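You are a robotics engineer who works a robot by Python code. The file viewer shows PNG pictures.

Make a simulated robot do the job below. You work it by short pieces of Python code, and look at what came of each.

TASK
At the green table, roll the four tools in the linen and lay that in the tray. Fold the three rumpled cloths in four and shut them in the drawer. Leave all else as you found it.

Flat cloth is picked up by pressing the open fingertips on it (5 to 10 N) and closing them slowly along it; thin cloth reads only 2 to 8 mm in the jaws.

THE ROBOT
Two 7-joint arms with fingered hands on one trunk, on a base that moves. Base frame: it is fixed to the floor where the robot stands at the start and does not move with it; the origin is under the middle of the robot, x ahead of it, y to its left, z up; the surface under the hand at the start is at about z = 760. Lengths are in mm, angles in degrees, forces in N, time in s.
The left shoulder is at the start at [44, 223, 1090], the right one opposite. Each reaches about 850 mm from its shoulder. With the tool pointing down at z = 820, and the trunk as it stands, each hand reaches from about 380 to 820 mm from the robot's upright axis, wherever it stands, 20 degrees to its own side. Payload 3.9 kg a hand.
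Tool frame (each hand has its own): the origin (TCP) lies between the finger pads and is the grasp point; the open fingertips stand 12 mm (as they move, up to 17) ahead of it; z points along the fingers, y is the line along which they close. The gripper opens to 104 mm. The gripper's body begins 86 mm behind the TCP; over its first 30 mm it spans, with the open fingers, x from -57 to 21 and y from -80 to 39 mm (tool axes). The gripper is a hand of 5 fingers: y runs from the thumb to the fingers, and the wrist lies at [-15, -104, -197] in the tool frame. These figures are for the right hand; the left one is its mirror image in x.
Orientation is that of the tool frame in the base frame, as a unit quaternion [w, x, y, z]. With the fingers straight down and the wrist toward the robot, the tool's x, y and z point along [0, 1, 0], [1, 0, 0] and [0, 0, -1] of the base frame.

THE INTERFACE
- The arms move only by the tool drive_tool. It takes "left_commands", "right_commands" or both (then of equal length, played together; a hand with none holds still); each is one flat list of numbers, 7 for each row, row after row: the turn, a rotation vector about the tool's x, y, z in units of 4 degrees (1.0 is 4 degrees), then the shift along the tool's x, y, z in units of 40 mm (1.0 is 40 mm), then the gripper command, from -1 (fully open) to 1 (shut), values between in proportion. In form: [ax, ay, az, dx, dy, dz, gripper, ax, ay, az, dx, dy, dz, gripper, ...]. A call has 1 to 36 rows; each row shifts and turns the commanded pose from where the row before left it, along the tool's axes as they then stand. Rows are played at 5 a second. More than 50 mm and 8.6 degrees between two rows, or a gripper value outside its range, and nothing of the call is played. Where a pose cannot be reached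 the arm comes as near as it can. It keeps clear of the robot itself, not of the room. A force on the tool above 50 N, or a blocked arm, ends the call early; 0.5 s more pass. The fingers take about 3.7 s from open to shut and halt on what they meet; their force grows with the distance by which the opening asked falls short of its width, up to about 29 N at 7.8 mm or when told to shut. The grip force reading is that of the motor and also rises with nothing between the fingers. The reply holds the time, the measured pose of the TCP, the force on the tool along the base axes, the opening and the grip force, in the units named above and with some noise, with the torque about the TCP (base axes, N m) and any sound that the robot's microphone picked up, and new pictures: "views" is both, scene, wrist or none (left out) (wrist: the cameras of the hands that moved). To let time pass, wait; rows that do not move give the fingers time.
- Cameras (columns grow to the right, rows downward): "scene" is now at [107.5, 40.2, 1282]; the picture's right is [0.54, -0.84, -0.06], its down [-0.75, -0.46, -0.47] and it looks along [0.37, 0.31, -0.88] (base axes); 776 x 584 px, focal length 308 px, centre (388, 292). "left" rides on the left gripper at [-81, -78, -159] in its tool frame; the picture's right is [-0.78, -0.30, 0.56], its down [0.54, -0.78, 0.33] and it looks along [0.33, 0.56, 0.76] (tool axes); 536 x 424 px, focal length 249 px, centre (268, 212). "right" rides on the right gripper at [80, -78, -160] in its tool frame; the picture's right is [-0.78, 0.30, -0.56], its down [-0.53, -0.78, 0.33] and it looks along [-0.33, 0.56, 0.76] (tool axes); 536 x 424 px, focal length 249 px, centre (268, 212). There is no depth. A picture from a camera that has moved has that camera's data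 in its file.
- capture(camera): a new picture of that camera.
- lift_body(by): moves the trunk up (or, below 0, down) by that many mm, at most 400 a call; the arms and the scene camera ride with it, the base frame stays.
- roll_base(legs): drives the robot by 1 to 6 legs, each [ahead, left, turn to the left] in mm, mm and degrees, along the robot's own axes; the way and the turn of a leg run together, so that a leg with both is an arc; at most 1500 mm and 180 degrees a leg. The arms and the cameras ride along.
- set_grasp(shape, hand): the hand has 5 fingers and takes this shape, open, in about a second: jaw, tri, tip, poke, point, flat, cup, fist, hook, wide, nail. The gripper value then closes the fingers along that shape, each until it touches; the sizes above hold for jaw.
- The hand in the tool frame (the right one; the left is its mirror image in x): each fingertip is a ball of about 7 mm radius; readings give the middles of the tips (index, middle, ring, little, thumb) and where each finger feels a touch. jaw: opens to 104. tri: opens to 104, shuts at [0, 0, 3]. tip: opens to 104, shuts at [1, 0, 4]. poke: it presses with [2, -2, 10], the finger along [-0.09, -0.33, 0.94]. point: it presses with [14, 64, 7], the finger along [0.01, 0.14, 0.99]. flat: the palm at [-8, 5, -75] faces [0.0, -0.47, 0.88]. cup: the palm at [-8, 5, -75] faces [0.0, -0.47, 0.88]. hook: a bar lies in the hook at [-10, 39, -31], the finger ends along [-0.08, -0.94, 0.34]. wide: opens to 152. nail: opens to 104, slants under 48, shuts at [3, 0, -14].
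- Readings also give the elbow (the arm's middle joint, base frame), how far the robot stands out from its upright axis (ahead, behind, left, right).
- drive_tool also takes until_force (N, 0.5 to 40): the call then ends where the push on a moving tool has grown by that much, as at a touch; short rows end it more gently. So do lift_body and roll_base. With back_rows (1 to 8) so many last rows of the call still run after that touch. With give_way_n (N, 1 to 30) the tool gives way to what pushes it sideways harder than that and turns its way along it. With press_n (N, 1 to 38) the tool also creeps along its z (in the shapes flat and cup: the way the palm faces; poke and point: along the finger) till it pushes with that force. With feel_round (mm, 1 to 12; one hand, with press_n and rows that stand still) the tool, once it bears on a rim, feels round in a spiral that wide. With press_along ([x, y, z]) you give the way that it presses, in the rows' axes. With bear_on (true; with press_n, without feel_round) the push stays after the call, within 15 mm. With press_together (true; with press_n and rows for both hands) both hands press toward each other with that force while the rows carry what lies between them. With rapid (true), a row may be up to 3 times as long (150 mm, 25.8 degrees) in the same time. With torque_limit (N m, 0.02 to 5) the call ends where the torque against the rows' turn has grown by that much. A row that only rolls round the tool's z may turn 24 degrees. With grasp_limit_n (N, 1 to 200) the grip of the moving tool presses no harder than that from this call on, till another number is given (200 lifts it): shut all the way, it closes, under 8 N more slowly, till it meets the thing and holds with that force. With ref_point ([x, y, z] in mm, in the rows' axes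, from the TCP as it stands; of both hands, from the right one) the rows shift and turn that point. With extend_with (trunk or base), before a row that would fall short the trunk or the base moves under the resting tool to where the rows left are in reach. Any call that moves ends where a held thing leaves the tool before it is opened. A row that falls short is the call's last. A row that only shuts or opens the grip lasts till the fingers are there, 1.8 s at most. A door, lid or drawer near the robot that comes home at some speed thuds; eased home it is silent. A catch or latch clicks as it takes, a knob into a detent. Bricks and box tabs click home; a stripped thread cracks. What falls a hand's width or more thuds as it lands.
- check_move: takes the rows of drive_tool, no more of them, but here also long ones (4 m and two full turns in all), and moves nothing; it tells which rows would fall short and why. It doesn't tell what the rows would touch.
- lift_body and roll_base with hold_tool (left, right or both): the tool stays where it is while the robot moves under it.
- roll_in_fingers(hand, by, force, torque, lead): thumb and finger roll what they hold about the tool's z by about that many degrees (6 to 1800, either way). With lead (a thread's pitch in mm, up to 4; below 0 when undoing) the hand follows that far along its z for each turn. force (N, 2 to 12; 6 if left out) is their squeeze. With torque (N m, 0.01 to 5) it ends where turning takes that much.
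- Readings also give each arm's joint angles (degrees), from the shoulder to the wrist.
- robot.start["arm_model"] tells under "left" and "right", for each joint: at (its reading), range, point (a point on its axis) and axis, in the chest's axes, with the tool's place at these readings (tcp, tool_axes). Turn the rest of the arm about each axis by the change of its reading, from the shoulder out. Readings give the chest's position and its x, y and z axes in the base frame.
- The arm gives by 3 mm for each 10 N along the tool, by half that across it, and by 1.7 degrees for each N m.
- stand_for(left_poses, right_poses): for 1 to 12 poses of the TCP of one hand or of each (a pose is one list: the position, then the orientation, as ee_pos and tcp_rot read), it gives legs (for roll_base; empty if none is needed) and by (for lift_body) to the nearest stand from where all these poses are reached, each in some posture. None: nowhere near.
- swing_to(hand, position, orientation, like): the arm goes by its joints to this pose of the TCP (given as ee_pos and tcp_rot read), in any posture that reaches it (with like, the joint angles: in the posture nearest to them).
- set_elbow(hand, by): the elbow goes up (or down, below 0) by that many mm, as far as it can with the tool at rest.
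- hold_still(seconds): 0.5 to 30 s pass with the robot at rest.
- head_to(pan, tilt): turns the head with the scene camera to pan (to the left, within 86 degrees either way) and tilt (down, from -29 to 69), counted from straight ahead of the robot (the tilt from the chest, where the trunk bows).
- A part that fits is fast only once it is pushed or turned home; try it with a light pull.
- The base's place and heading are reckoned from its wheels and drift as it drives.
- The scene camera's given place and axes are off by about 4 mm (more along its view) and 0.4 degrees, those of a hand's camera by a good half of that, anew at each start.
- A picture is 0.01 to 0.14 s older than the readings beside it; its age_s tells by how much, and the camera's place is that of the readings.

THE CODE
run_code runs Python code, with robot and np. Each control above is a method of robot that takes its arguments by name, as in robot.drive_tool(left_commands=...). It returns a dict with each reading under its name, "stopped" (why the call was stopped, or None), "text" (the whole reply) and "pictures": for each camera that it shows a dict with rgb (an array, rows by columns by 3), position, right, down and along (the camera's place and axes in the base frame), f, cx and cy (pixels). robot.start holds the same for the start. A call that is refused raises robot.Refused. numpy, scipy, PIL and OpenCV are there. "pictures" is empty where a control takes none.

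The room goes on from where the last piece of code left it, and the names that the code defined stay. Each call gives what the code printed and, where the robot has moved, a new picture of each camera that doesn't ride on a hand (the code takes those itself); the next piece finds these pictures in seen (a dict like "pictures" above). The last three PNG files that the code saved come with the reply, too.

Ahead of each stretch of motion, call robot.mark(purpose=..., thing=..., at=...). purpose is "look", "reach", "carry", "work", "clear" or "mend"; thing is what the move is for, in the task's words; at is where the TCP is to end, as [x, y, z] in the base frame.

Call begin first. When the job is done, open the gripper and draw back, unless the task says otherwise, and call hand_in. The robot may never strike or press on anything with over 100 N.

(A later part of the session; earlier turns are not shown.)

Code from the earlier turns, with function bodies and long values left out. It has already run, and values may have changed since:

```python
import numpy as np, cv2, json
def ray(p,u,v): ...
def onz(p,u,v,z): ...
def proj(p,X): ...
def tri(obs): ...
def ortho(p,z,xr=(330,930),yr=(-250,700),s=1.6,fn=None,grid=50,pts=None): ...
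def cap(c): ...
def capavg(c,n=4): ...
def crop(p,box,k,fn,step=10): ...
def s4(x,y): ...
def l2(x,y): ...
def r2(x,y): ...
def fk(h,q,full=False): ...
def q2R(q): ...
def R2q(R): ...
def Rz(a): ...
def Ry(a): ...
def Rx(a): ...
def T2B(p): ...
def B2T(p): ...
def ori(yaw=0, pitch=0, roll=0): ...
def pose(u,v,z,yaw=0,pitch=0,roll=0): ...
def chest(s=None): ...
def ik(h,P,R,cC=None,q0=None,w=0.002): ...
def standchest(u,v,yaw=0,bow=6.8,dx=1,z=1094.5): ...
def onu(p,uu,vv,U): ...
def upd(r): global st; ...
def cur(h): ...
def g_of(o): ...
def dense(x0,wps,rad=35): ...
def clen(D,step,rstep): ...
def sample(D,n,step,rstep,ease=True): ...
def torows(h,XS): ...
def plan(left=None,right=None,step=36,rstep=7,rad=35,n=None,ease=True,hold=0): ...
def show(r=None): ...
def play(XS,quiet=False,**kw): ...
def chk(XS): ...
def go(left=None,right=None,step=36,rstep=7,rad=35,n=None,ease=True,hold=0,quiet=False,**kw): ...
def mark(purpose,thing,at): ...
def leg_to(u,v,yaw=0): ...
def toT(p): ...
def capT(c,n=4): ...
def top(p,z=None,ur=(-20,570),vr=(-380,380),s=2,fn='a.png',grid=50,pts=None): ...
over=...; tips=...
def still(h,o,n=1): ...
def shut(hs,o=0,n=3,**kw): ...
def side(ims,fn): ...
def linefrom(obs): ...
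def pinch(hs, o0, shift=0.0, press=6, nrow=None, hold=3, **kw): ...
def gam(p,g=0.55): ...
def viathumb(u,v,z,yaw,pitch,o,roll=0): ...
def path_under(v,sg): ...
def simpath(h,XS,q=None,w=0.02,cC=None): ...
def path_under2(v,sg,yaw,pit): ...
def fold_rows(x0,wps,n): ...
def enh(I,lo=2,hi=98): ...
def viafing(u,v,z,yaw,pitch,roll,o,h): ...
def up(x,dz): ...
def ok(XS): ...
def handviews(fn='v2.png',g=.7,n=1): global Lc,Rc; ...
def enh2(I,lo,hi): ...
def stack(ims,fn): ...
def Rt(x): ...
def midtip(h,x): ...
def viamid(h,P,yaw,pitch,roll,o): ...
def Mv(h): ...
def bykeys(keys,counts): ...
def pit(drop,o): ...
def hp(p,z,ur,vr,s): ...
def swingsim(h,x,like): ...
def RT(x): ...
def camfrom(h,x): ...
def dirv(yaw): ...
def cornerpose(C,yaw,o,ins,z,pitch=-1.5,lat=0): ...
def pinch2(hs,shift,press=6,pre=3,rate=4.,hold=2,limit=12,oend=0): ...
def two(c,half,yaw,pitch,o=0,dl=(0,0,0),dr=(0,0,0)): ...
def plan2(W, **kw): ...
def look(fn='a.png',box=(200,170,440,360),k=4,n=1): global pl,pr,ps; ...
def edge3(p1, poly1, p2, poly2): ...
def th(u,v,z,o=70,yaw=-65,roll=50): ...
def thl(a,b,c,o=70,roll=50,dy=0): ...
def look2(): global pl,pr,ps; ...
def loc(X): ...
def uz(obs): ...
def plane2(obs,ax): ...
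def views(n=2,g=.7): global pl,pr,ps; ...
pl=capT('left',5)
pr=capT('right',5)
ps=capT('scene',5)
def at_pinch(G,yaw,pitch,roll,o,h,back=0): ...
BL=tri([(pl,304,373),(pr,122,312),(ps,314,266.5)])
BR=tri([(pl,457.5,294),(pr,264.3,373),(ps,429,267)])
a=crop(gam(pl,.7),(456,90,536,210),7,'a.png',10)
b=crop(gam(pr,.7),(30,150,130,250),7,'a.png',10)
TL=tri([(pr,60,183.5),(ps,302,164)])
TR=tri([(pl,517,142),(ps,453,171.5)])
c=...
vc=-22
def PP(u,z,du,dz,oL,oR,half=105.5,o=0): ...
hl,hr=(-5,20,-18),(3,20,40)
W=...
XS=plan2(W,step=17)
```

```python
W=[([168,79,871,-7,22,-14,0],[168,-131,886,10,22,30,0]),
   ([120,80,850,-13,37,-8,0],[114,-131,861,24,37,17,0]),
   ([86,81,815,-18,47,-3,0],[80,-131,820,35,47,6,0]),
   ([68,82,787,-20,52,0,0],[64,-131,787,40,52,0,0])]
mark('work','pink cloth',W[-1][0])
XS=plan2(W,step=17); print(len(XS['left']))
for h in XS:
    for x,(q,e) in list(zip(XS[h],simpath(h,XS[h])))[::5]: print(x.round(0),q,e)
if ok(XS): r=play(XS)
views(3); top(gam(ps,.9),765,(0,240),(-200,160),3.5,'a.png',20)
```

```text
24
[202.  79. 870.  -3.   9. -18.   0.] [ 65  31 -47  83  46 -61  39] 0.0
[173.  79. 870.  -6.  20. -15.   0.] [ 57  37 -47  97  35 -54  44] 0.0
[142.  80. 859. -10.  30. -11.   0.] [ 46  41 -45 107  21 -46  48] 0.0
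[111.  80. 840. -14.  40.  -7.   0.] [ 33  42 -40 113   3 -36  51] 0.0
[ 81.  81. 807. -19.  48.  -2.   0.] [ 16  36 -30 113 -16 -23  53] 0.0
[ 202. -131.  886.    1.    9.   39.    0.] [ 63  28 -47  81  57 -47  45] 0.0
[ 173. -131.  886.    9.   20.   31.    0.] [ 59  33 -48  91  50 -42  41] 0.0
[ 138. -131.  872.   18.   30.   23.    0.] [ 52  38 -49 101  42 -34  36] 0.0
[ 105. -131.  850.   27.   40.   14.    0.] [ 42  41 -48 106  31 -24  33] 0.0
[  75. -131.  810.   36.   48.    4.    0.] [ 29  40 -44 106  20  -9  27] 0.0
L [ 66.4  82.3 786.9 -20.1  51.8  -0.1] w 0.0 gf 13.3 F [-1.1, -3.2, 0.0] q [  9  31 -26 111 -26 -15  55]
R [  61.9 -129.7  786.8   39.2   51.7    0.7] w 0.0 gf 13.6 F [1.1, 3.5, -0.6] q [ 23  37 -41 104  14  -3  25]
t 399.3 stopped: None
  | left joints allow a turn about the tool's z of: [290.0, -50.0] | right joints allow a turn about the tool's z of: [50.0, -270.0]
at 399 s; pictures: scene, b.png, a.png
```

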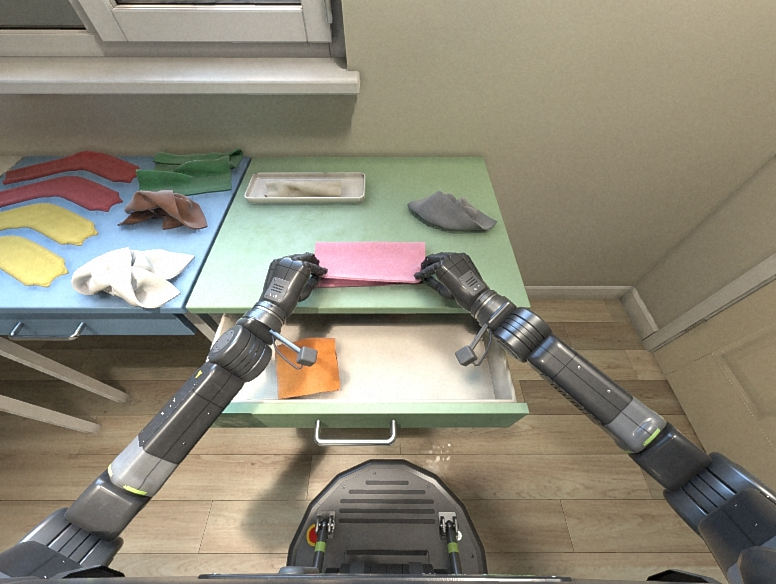

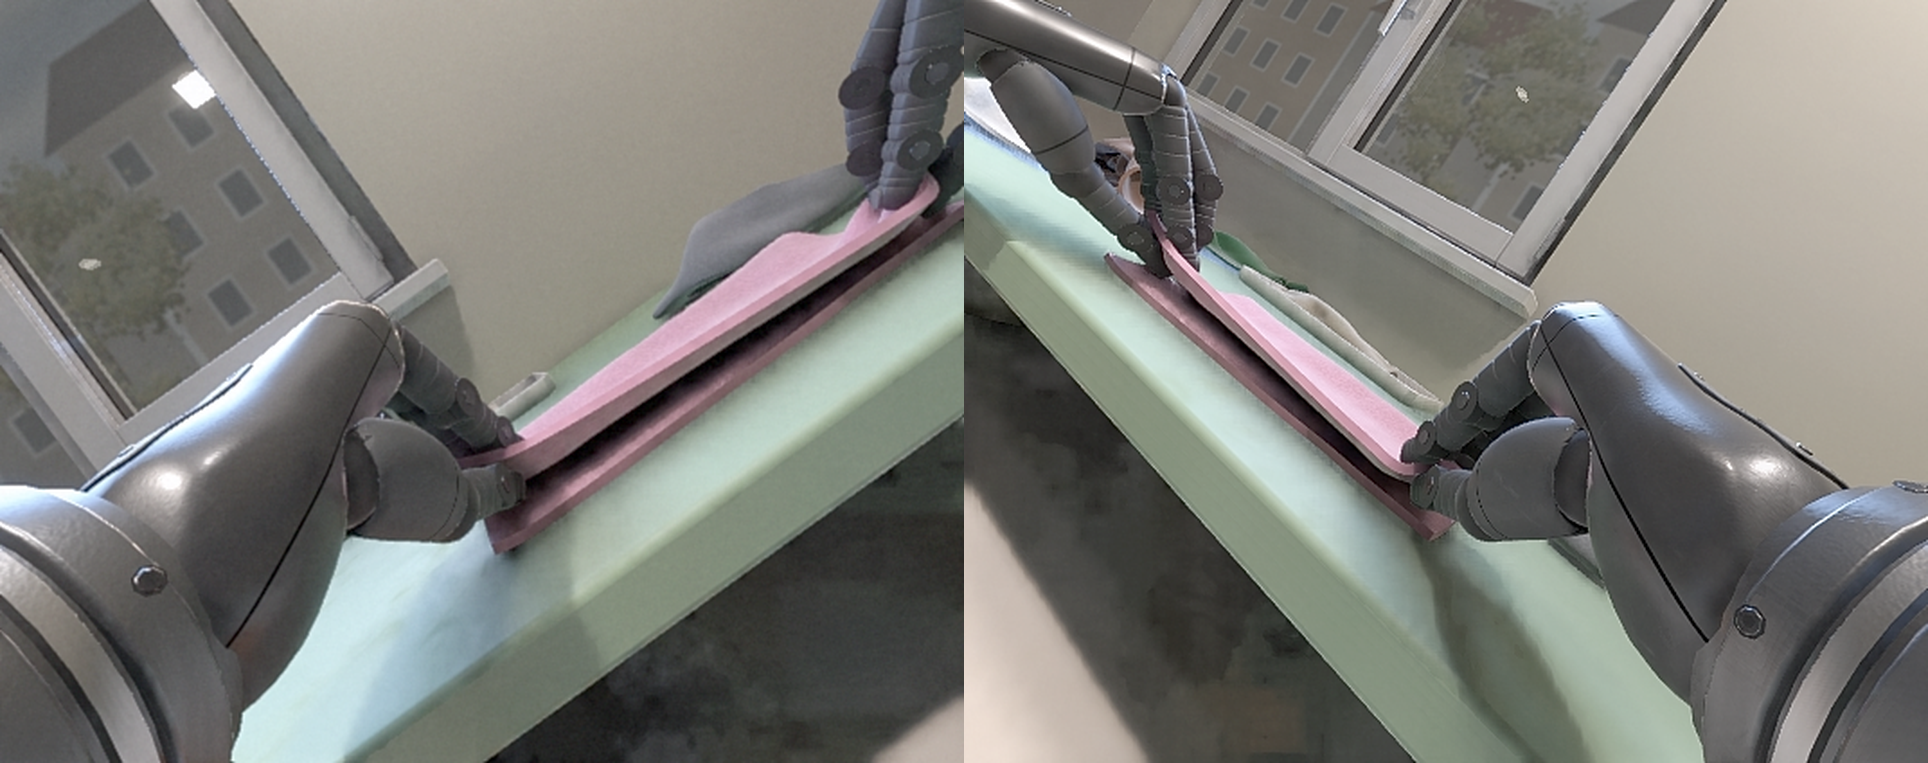

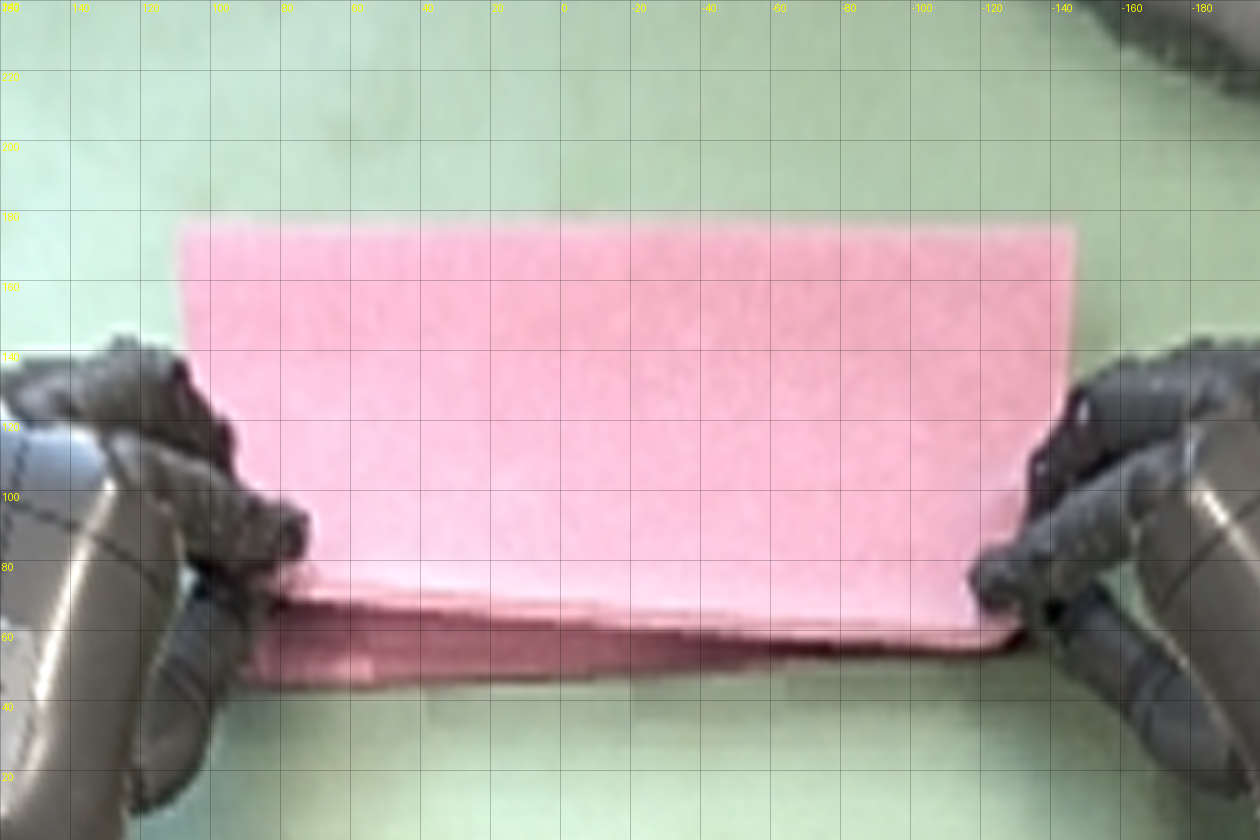

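```python
print('lowL',tri([(pl,276,306),(pr,79,143)]),'lowR',onz(pr,262,298,763))
tl=[(293,257),(310,248),(340,229),(380,205),(420,180),(460,154),(495,131),(515,116)]
tr=[(108,125),(114,141),(125,155),(150,179),(180,207),(210,236),(232,257),(244,264),(250,263)]
print(edge3(pl,tl,pr,tr))
a=over(gam(pl,.7),[],None,3,(240,80,536,330)); b=over(gam(pr,.7),[],None,3,(40,90,300,330)); 
a=crop(gam(pl,.7),(240,80,536,330),3,'a.png',20); b=crop(gam(pr,.7),(40,90,300,330),3,'a.png',20); side([a,b],'a.png')
```

```text
lowL (array([ 46.8,  98. , 761.9]), [array([0.2, 0.4]), array([ 0.2, -0.2])]) lowR [  58.4 -146.5  763. ]
[[  71.    69.   777.4]
 [  80.2   53.4  773.1]
 [  81.    23.7  771.3]
 [ 104.6  -24.7  761.8]
 [ 107.1  -70.4  758.5]
 [  84.1  -97.6  763.8]
 [  57.6 -107.9  771. ]
 [  45.3 -113.6  774.9]]
at 399 s; pictures: a.png
```

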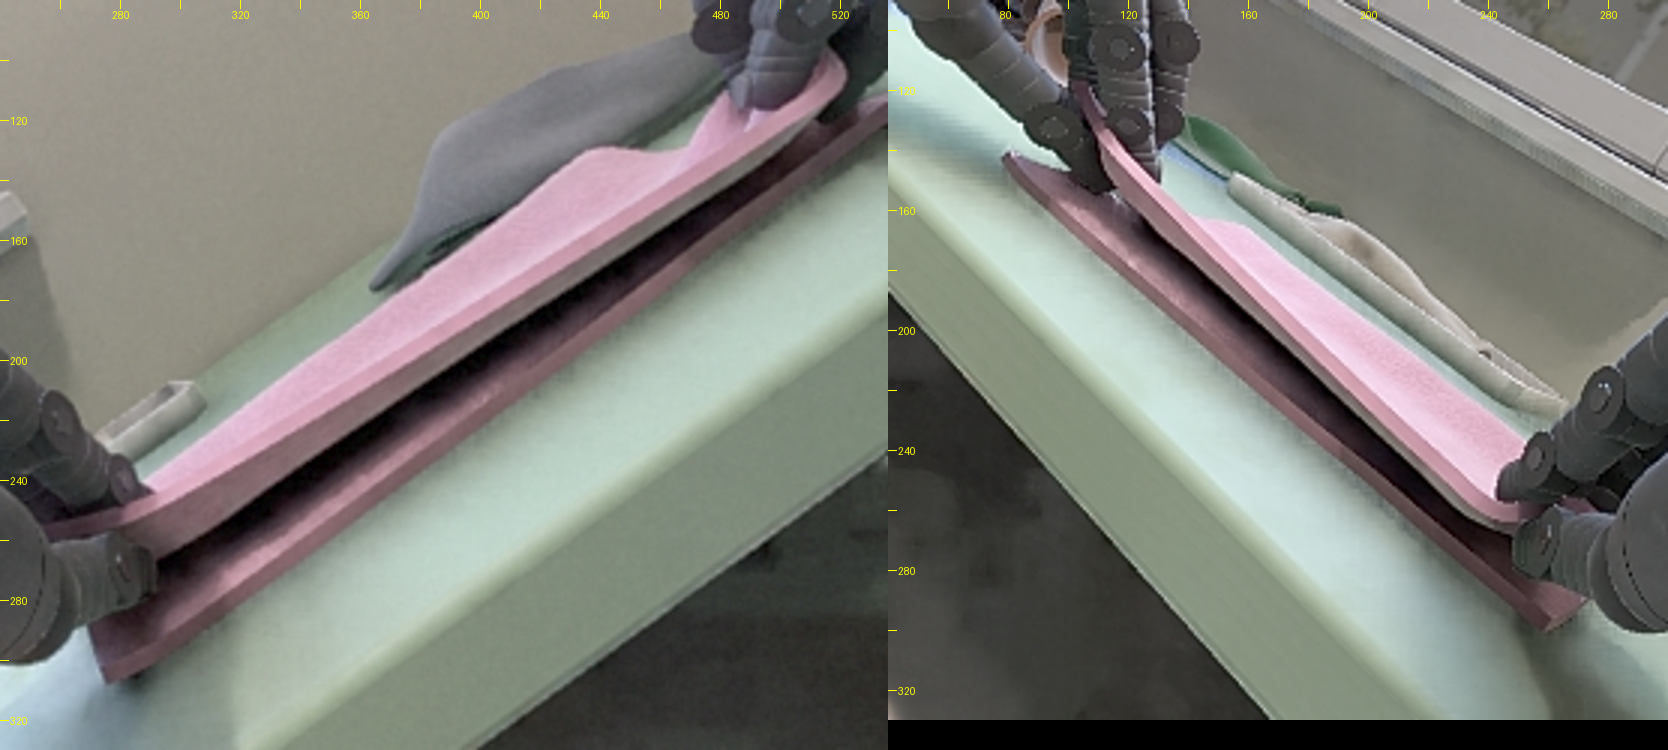

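```python
sp=[proj(ps,np.array([u,v,765.])) for u,v in ((69,70),(65,20),(61,-30),(58,-80),(56.5,-115))]
print(edge3(ps,sp,pl,[(280,258),(300,251),(340,228),(380,204),(420,179),(460,153),(495,130),(515,115),(521,104)]))
print(edge3(ps,sp,pr,tr))
```

```text
[[  55.2   65.7  782.8]
 [  55.3   18.1  777.7]
 [  53.5  -30.6  774.9]
 [  51.7  -79.7  773.2]
 [  50.4 -114.2  773.1]]
[[  53.9   65.1  784.4]
 [  53.3   17.8  779.9]
 [  51.1  -30.8  778. ]
 [  49.4  -79.5  776.2]
 [  49.2 -114.1  774.7]]
at 399 s; pictures: none, as the robot has not moved
```

```python
def thumbpos(x): return x[:3]+RT(x)@np.array([0,-(x[6]/2+7.5),2.8])
xl=np.array([61.5,80.5,784,-20,52,0,0]); xr=np.array([66.5,-129,784,40,52,0,0])
def release(x,back=38):
    T=thumbpos(x); d=-dirv(x[3]); X=[x]
    for o in (5,10,15,18): X.append(viathumb(T[0],T[1],T[2],x[3],x[4],o))
    for b,dz,o in ((7,0,20),(18,0,22),(30,1,24),(back+4,6,26),(back+12,20,30)): X.append(viathumb(T[0]+d[0]*b,T[1]+d[1]*b,T[2]+dz,x[3],x[4],o))
    return np.array(X,float)
XL=np.vstack([(cur('left')+xl)/2,release(xl)]); XR=np.vstack([(cur('right')+xr)/2,release(xr)])
print(thumbpos(xl),thumbpos(xr))
mark('clear','pink cloth',XL[-1])
XS={'left':XL,'right':XR}
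if ok(XS): r=play(XS)
views(3); top(gam(ps,.9),766,(0,240),(-200,160),3.5,'a.png',20)
```

```text
[ 59.2  81.3 776.4] [  64.7 -130.5  776.4]
L [ 24.7  94.2 815.8 -19.9  52.3   0.2] w 29.7 gf 0.0 F [-0.4, -0.6, -0.4] q [  2  37 -23 122 -28 -20  59]
R [  36.8 -156.2  816.2   40.6   51.9   -0.4] w 31.1 gf 0.1 F [0.4, 0.3, -0.7] q [ 20  44 -38 113  16  -4  26]
t 402.7 stopped: None
  | left joints allow a turn about the tool's z of: [290.0, -60.0] | right joints allow a turn about the tool's z of: [60.0, -270.0]
at 403 s; pictures: scene, b.png, a.png
```

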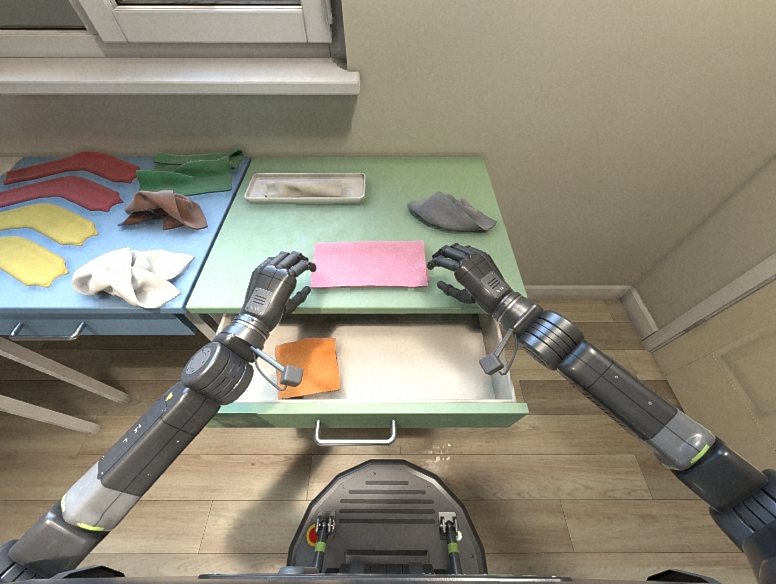

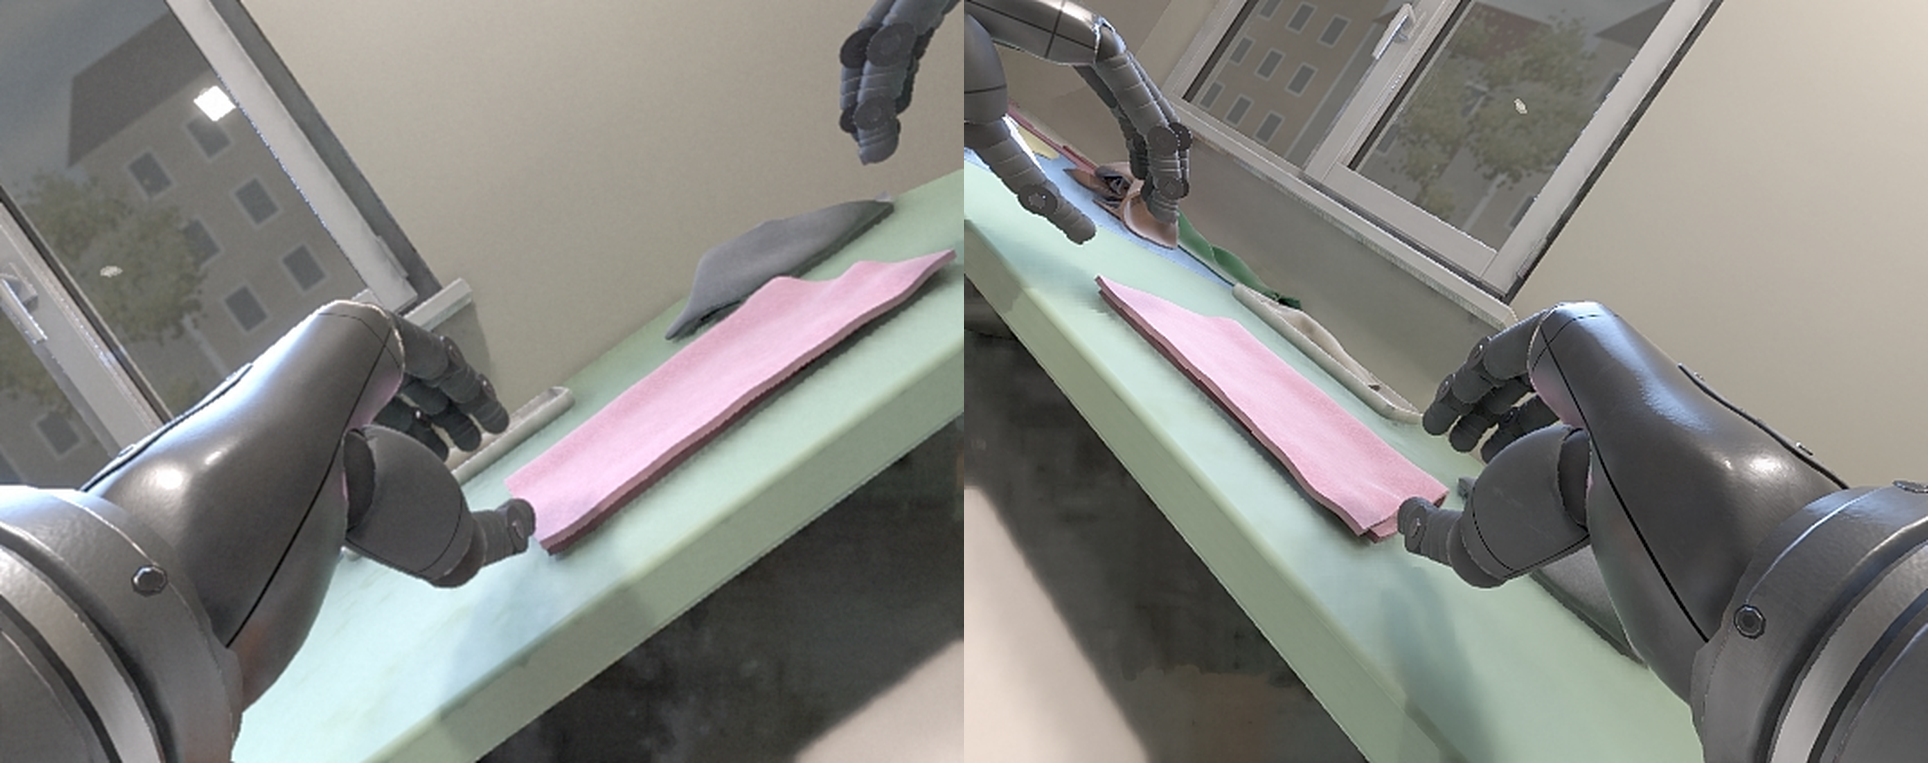

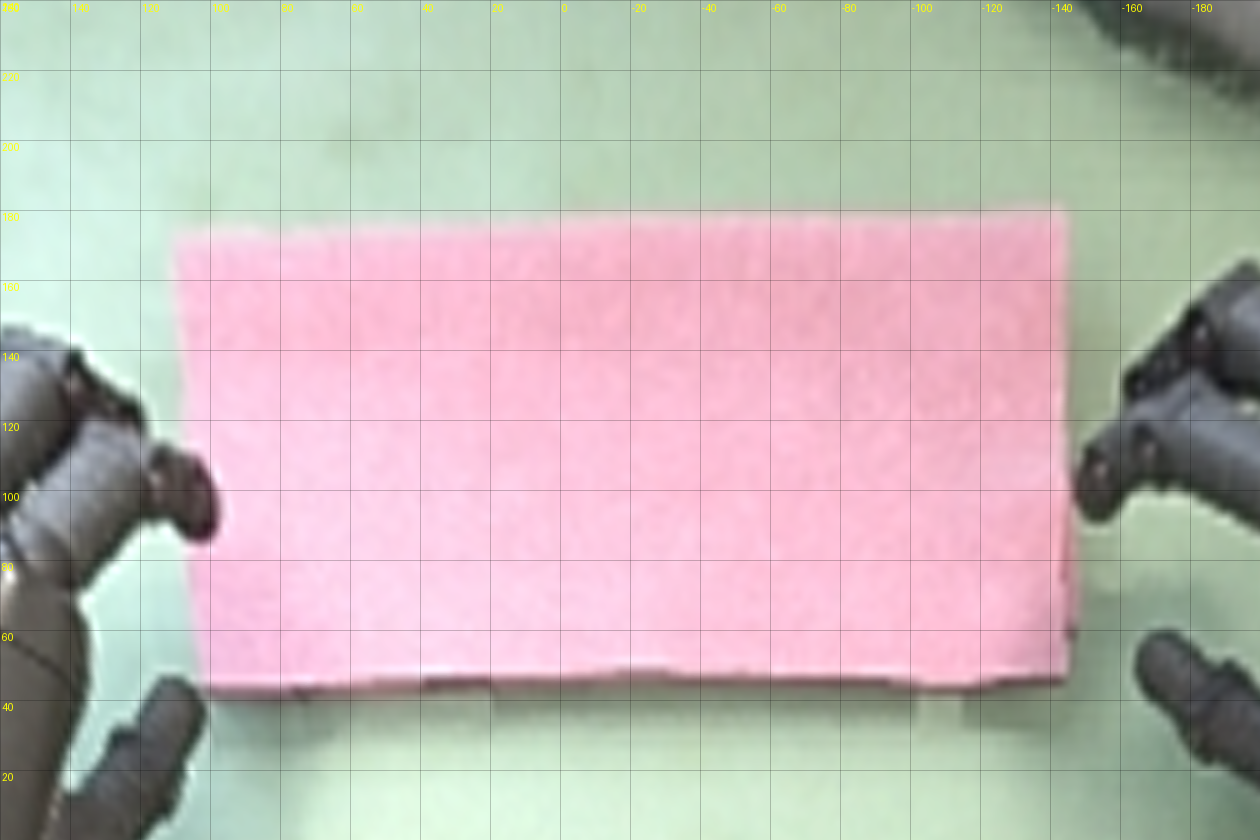

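```python
Lw=[[60,70,850,-40,25,0,50],[105,-20,820,-80,3,0,66],[108,-33,785,-88.5,-1,0,66]]
Rw=[[70,-250,865,38,28,0,45],[150,-345,870,45,14,0,60]]
mark('reach','pink cloth',Lw[-1])
XS=plan(left=Lw,right=Rw,step=30,rstep=6.5)
print(len(XS['left']))
for h in XS:
    for x,(q,e) in list(zip(XS[h],simpath(h,XS[h])))[::4]: print(x.round(0),q,e)
if ok(XS): r=play(XS)
print(tips('left').round(1))
views(3); top(gam(ps,.9),768,(0,240),(-200,160),3.5,'a.png',20)
```

```text
16
[ 28.  92. 819. -22.  50.   0.  32.] [  7  42 -27 122 -22 -22  58] 0.0
[ 53.  74. 844. -36.  30.   0.  46.] [ 51  58 -59 118  32 -30  36] 0.0
[ 78.  34. 838. -56.  16.   0.  56.] [ 70  47 -70 100  81 -40 -10] 0.0
[102. -14. 821. -77.   5.   0.  65.] [ 77  28 -71  75  96 -60 -40] 0.0
[  39. -164.  820.   40.   50.   -0.   31.] [ 22  46 -39 113  17  -6  27] 0.0
[  59. -218.  848.   39.   36.   -0.   40.] [ 44  61 -54 115  39 -17  27] 0.0
[  88. -271.  866.   40.   25.   -0.   48.] [ 63  64 -64 106  77 -28  -2] 0.0
[ 129. -320.  869.   43.   18.    0.   56.] [ 68  59 -61  89  97 -42 -26] 0.0
L [107.8 -33.4 784.8 -88.6  -1.4  -0.3] w 65.1 gf 0.1 F [-0.7, -0.6, -0.3] q [ 81  20 -81  62 104 -64 -54]
R [ 149.  -346.1  870.5   44.9   14.1    0. ] w 57.5 gf 0.0 F [0.0, 0.7, -0.9] q [ 77  57 -69  80 105 -47 -34]
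t 407.0 stopped: None
  | left joints allow a turn about the tool's z of: [40.0, -190.0] | right joints allow a turn about the tool's z of: [200.0, -70.0]
[[102.8 -74.  779.6]
 [119.6 -73.  779.7]
 [136.5 -72.1 783.3]
 [151.3 -75.1 795.8]
 [107.2   7.5 783.1]]
at 407 s; pictures: scene, b.png, a.png
```

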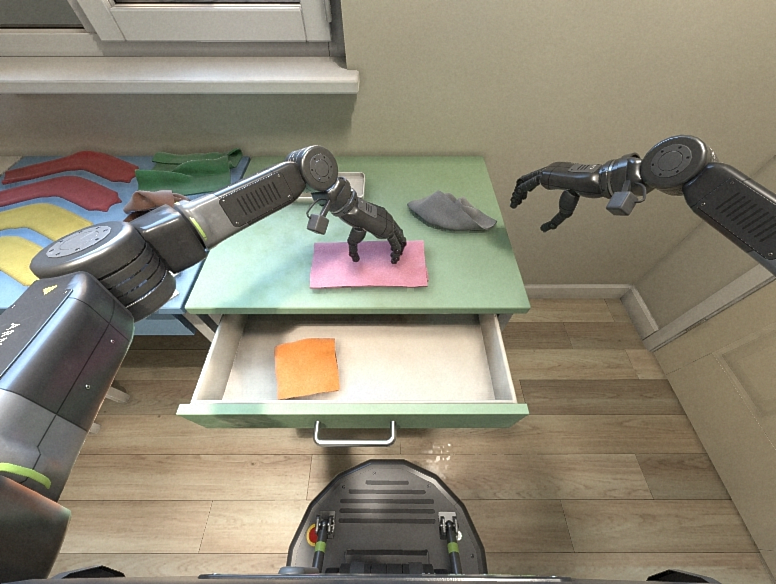

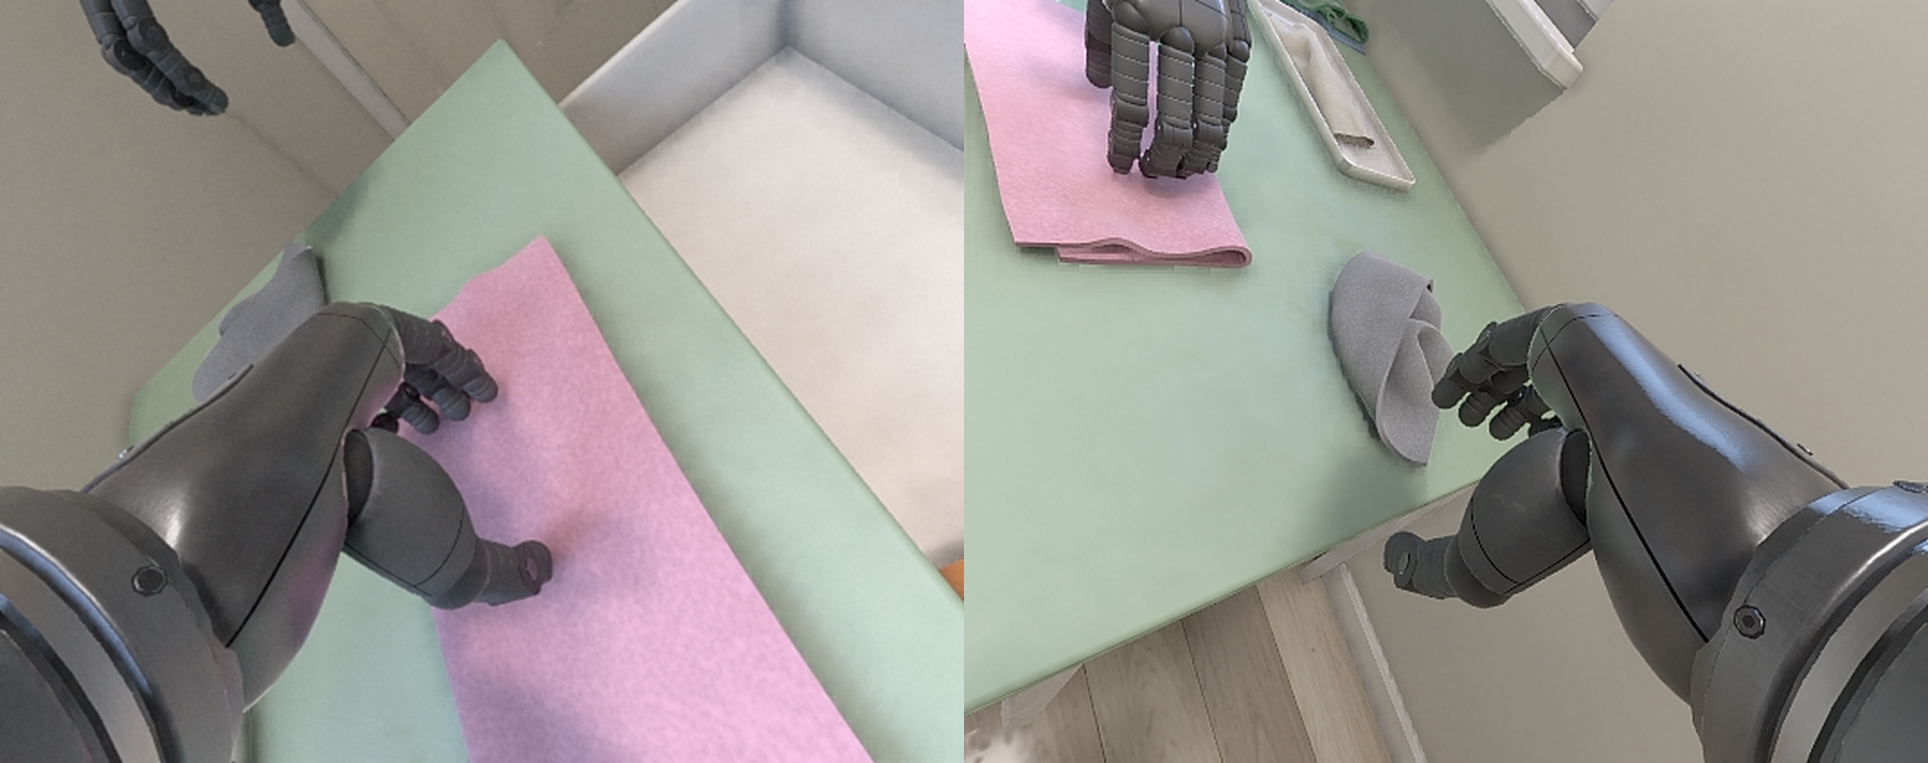

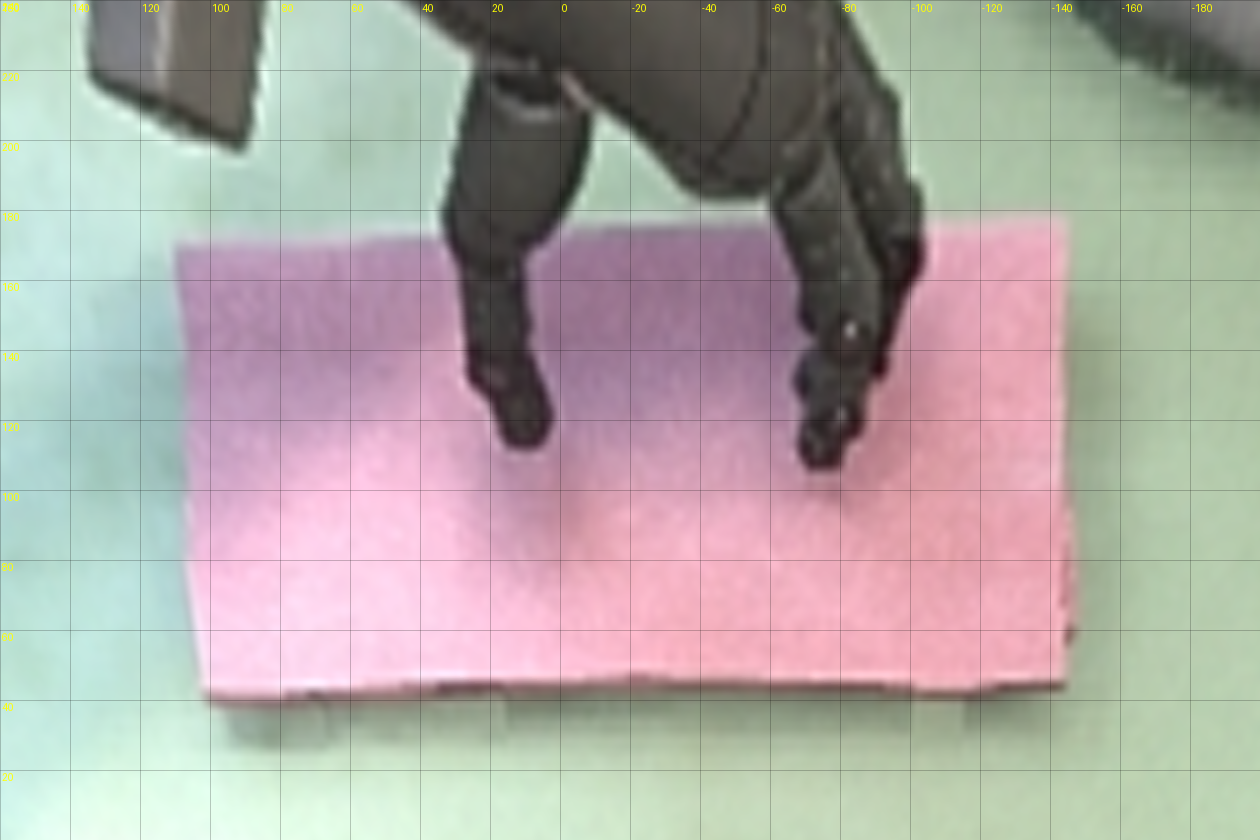

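```python
pr=capT('right',6)
a=crop(gam(pr,.8),(10,100,180,170),6,'a.png',10); b=crop(gam(pr,.8),(190,125,290,270),6,'a.png',10); side([a,b],'a.png')
print(onz(pr,28.3,134.5,766),onz(pr,52,141.5,762),onz(pr,160,144,768), tri([(pr,28.3,134.5),(pl,301.5,131)]))
print(onz(pl,301.5,131,767), onz(pl,485,424,767))
```

```text
[  46.  -144.8  766. ] [  62.8 -147.2  762. ] [ 171.8 -141.1  768. ] (array([  44.7, -143.7,  764.7]), [array([-2.2, -0.1]), array([-1.4,  0.8])])
[  42.9 -141.2  767. ] [ 37.3  87.4 767. ]
at 407 s; pictures: a.png
```

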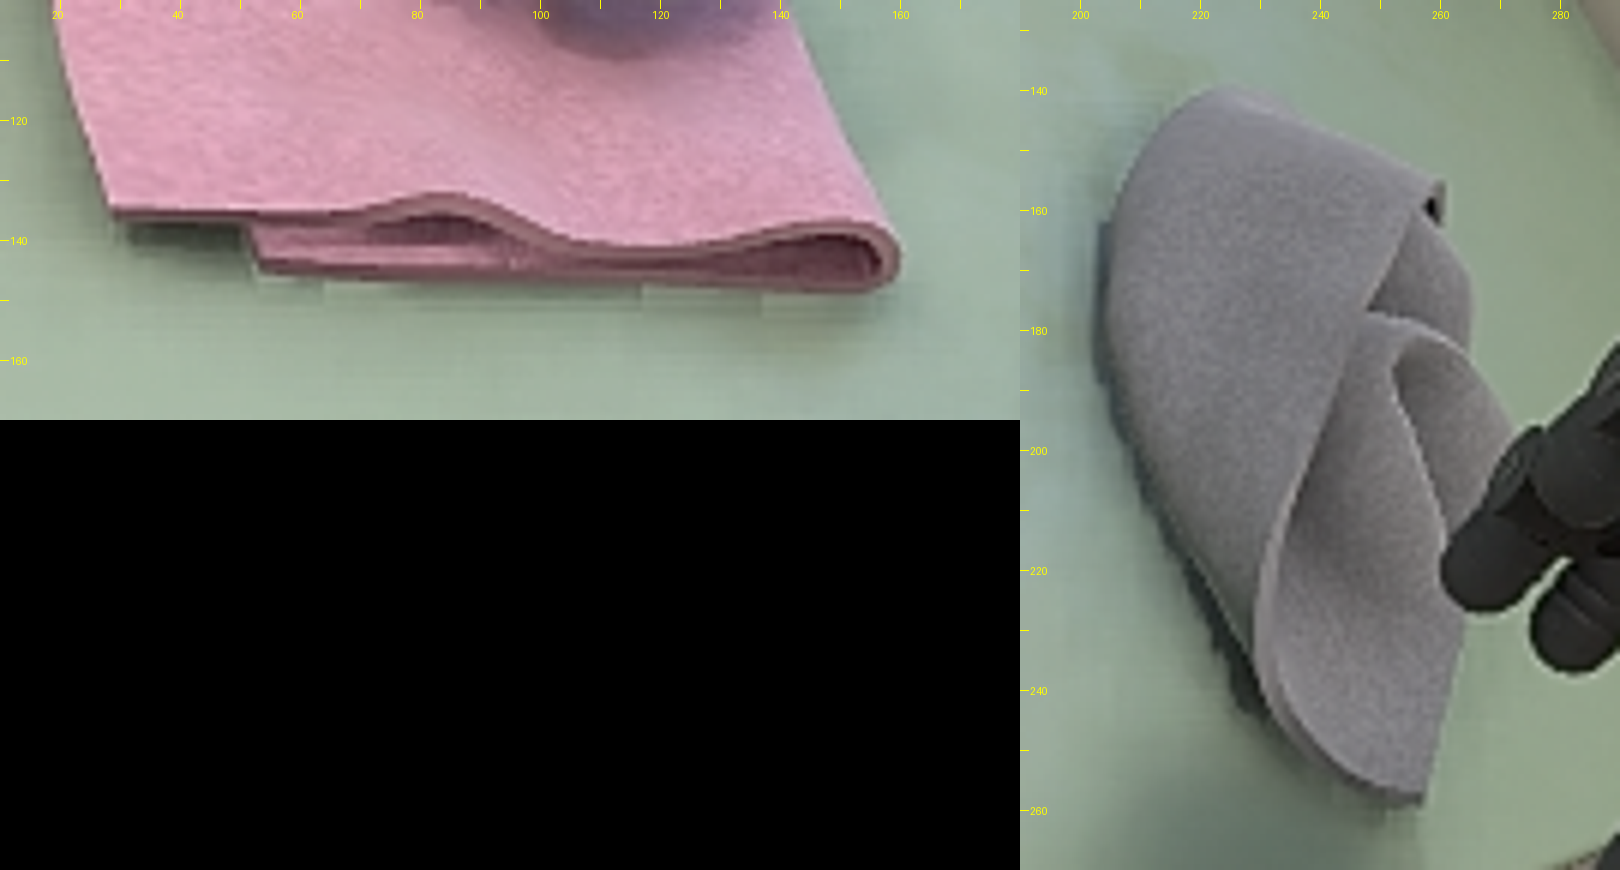

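```python
mark('work','pink cloth',[108,-33,778])
go(left=[[108,-33,780,-88.5,1,0,66]],n=2,quiet=True)
r=pinch2('left',0,press=7,rate=5,limit=14)
views(2); crop(gam(ps,.8),(290,180,470,310),6,'a.png',10)
```

```text
L [108.3 -33.9 776.  -88.6   1.5   0.1] w 15.4 gf 14.0 F [-0.5, -1.3, 7.0] q [ 79  20 -79  62 105 -62 -57]
R [ 149.5 -346.   870.4   44.9   14.1    0. ] w 57.5 gf 0.1 F [0.0, 0.6, -0.9] q [ 77  57 -69  79 105 -47 -35]
t 413.0 stopped: None
  | left joints allow a turn about the tool's z of: [40.0, -190.0]
left None [[102.7, -49.0, 772.9], [119.6, -47.6, 773.2], [135.9, -44.6, 776.4], [151.6, -44.8, 789.0], [107.0, -26.2, 774.7]]
at 413 s; pictures: scene, b.png, a.png
```

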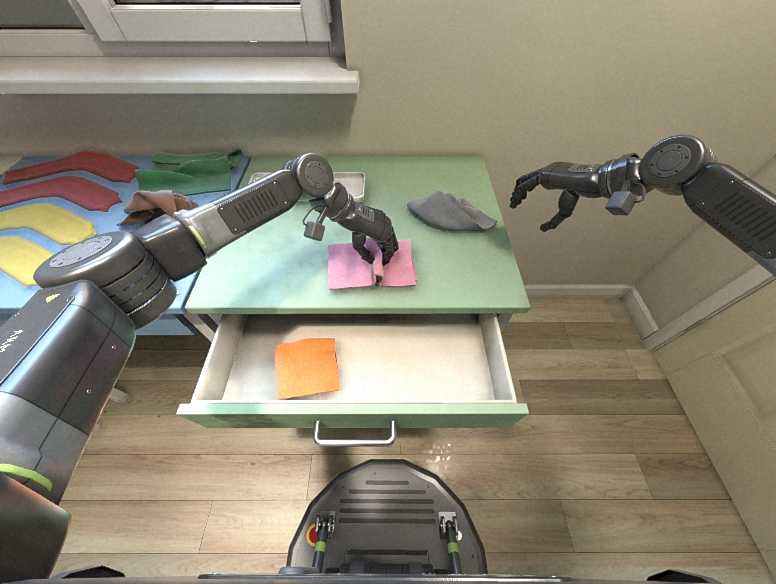

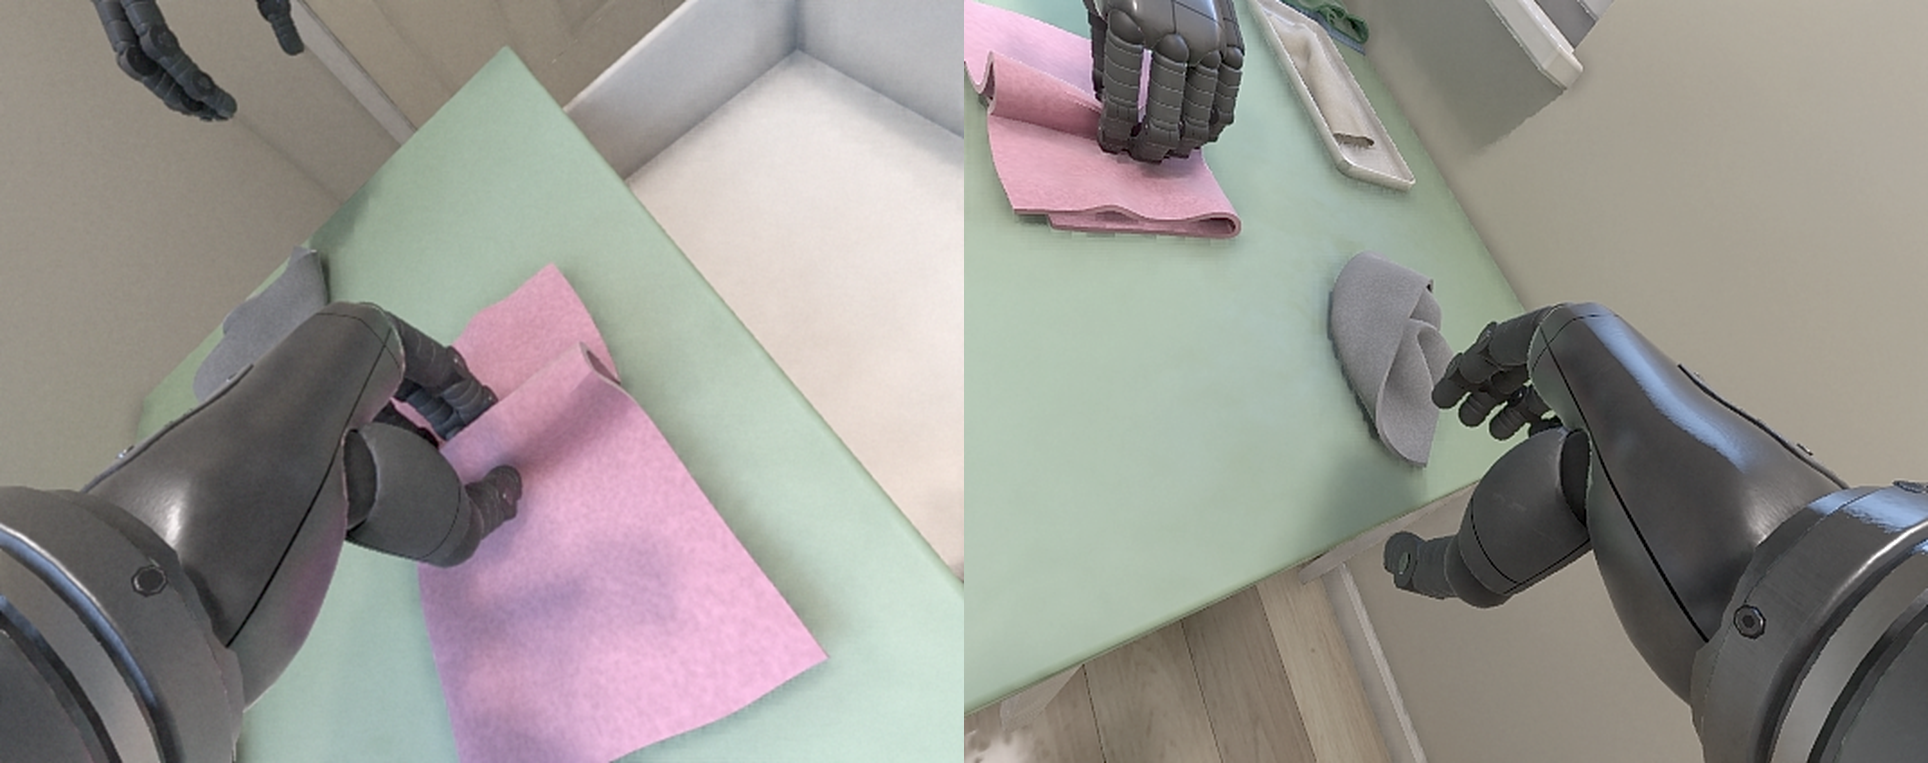

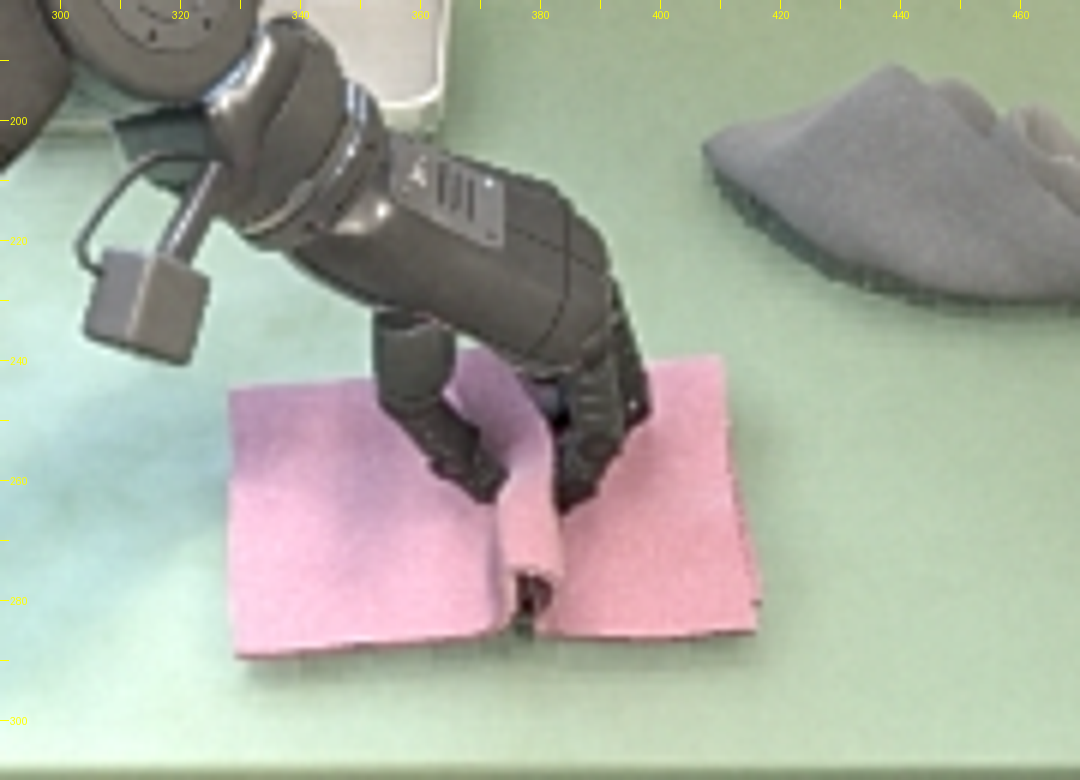

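```python
print('table edge',onz(ps,400,308.5,760),onz(ps,400,313,735),'inner front wall top',onz(ps,400,400,718),onz(ps,400,404,729),'right wall top',onz(ps,505,365,718),'floor right',onz(ps,489,365,626))
Lw=[[108,-34,810,-88.5,3,0,0],[104,-42,915,-89,12,0,0],[-10,-150,925,-90,22,0,0],[-84,-222,880,-90,27,0,0],[-84,-245,778,-90,28,0,0]]
mark('carry','pink cloth',[-84,-125,654])
XS=plan(left=Lw,step=24,rstep=6,rad=45)
print(len(XS['left']))
for h in XS:
    for x,(q,e) in list(zip(XS[h],simpath(h,XS[h])))[::4]: print(x.round(0),q,e)
X2=np.vstack([XS['left'],sample(dense(XS['left'][-1],[[-84,-215,735,-90,28,0,0],[-84,-125,654,-90,25,0,0]],20),8,36,7,False)])
print([ (q,e) for q,e in simpath('left',X2)][-1])
if ok({'left':X2}): r=play(XS)
views(2); crop(gam(ps,.8),(380,270,560,430),6,'a.png',10)
```

```text
table edge [ -5.5 -85.7 760. ] [ -0.9 -86.5 735. ] inner front wall top [-175.2  -83.   718. ] [-185.2  -82.4  729. ] right wall top [-108.8 -288.3  718. ] floor right [ -71.9 -288.8  626. ]
23
[108. -34. 788. -89.   2.   0.   0.] [ 80  21 -78  63 105 -63 -57] 0.0
[105. -40. 879. -89.   9.   0.   0.] [ 84  24 -73  68 111 -66 -53] 0.0
[ 54. -89. 919. -89.  16.   0.   0.] [ 84  27 -71  83 111 -58 -43] 0.0
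[ -12. -152.  919.  -90.   22.    0.    0.] [ 81  26 -74  97 104 -47 -31] 0.0
[ -70. -210.  883.  -90.   26.    0.    0.] [ 77  22 -80 104  89 -35 -18] 0.0
[ -84. -240.  801.  -90.   28.    0.    0.] [ 68  17 -85  98  84 -27 -24] 0.0
(array([ 49,  29, -79,  89, 105, -30, -67]), np.float64(0.0))
L [ -85.  -244.3  772.3  -90.2   27.4   -0. ] w 14.3 gf 14.3 F [-0.9, -0.1, -0.4] q [ 66  16 -87  94  85 -25 -28]
R [ 149.6 -346.   870.2   44.8   14.     0.1] w 57.5 gf 0.1 F [0.1, 0.6, -0.7] q [ 77  57 -70  79 105 -47 -35]
t 418.0 stopped: None
  | left joints allow a turn about the tool's z of: [160.0, 0.0]
at 419 s; pictures: scene, b.png, a.png
```

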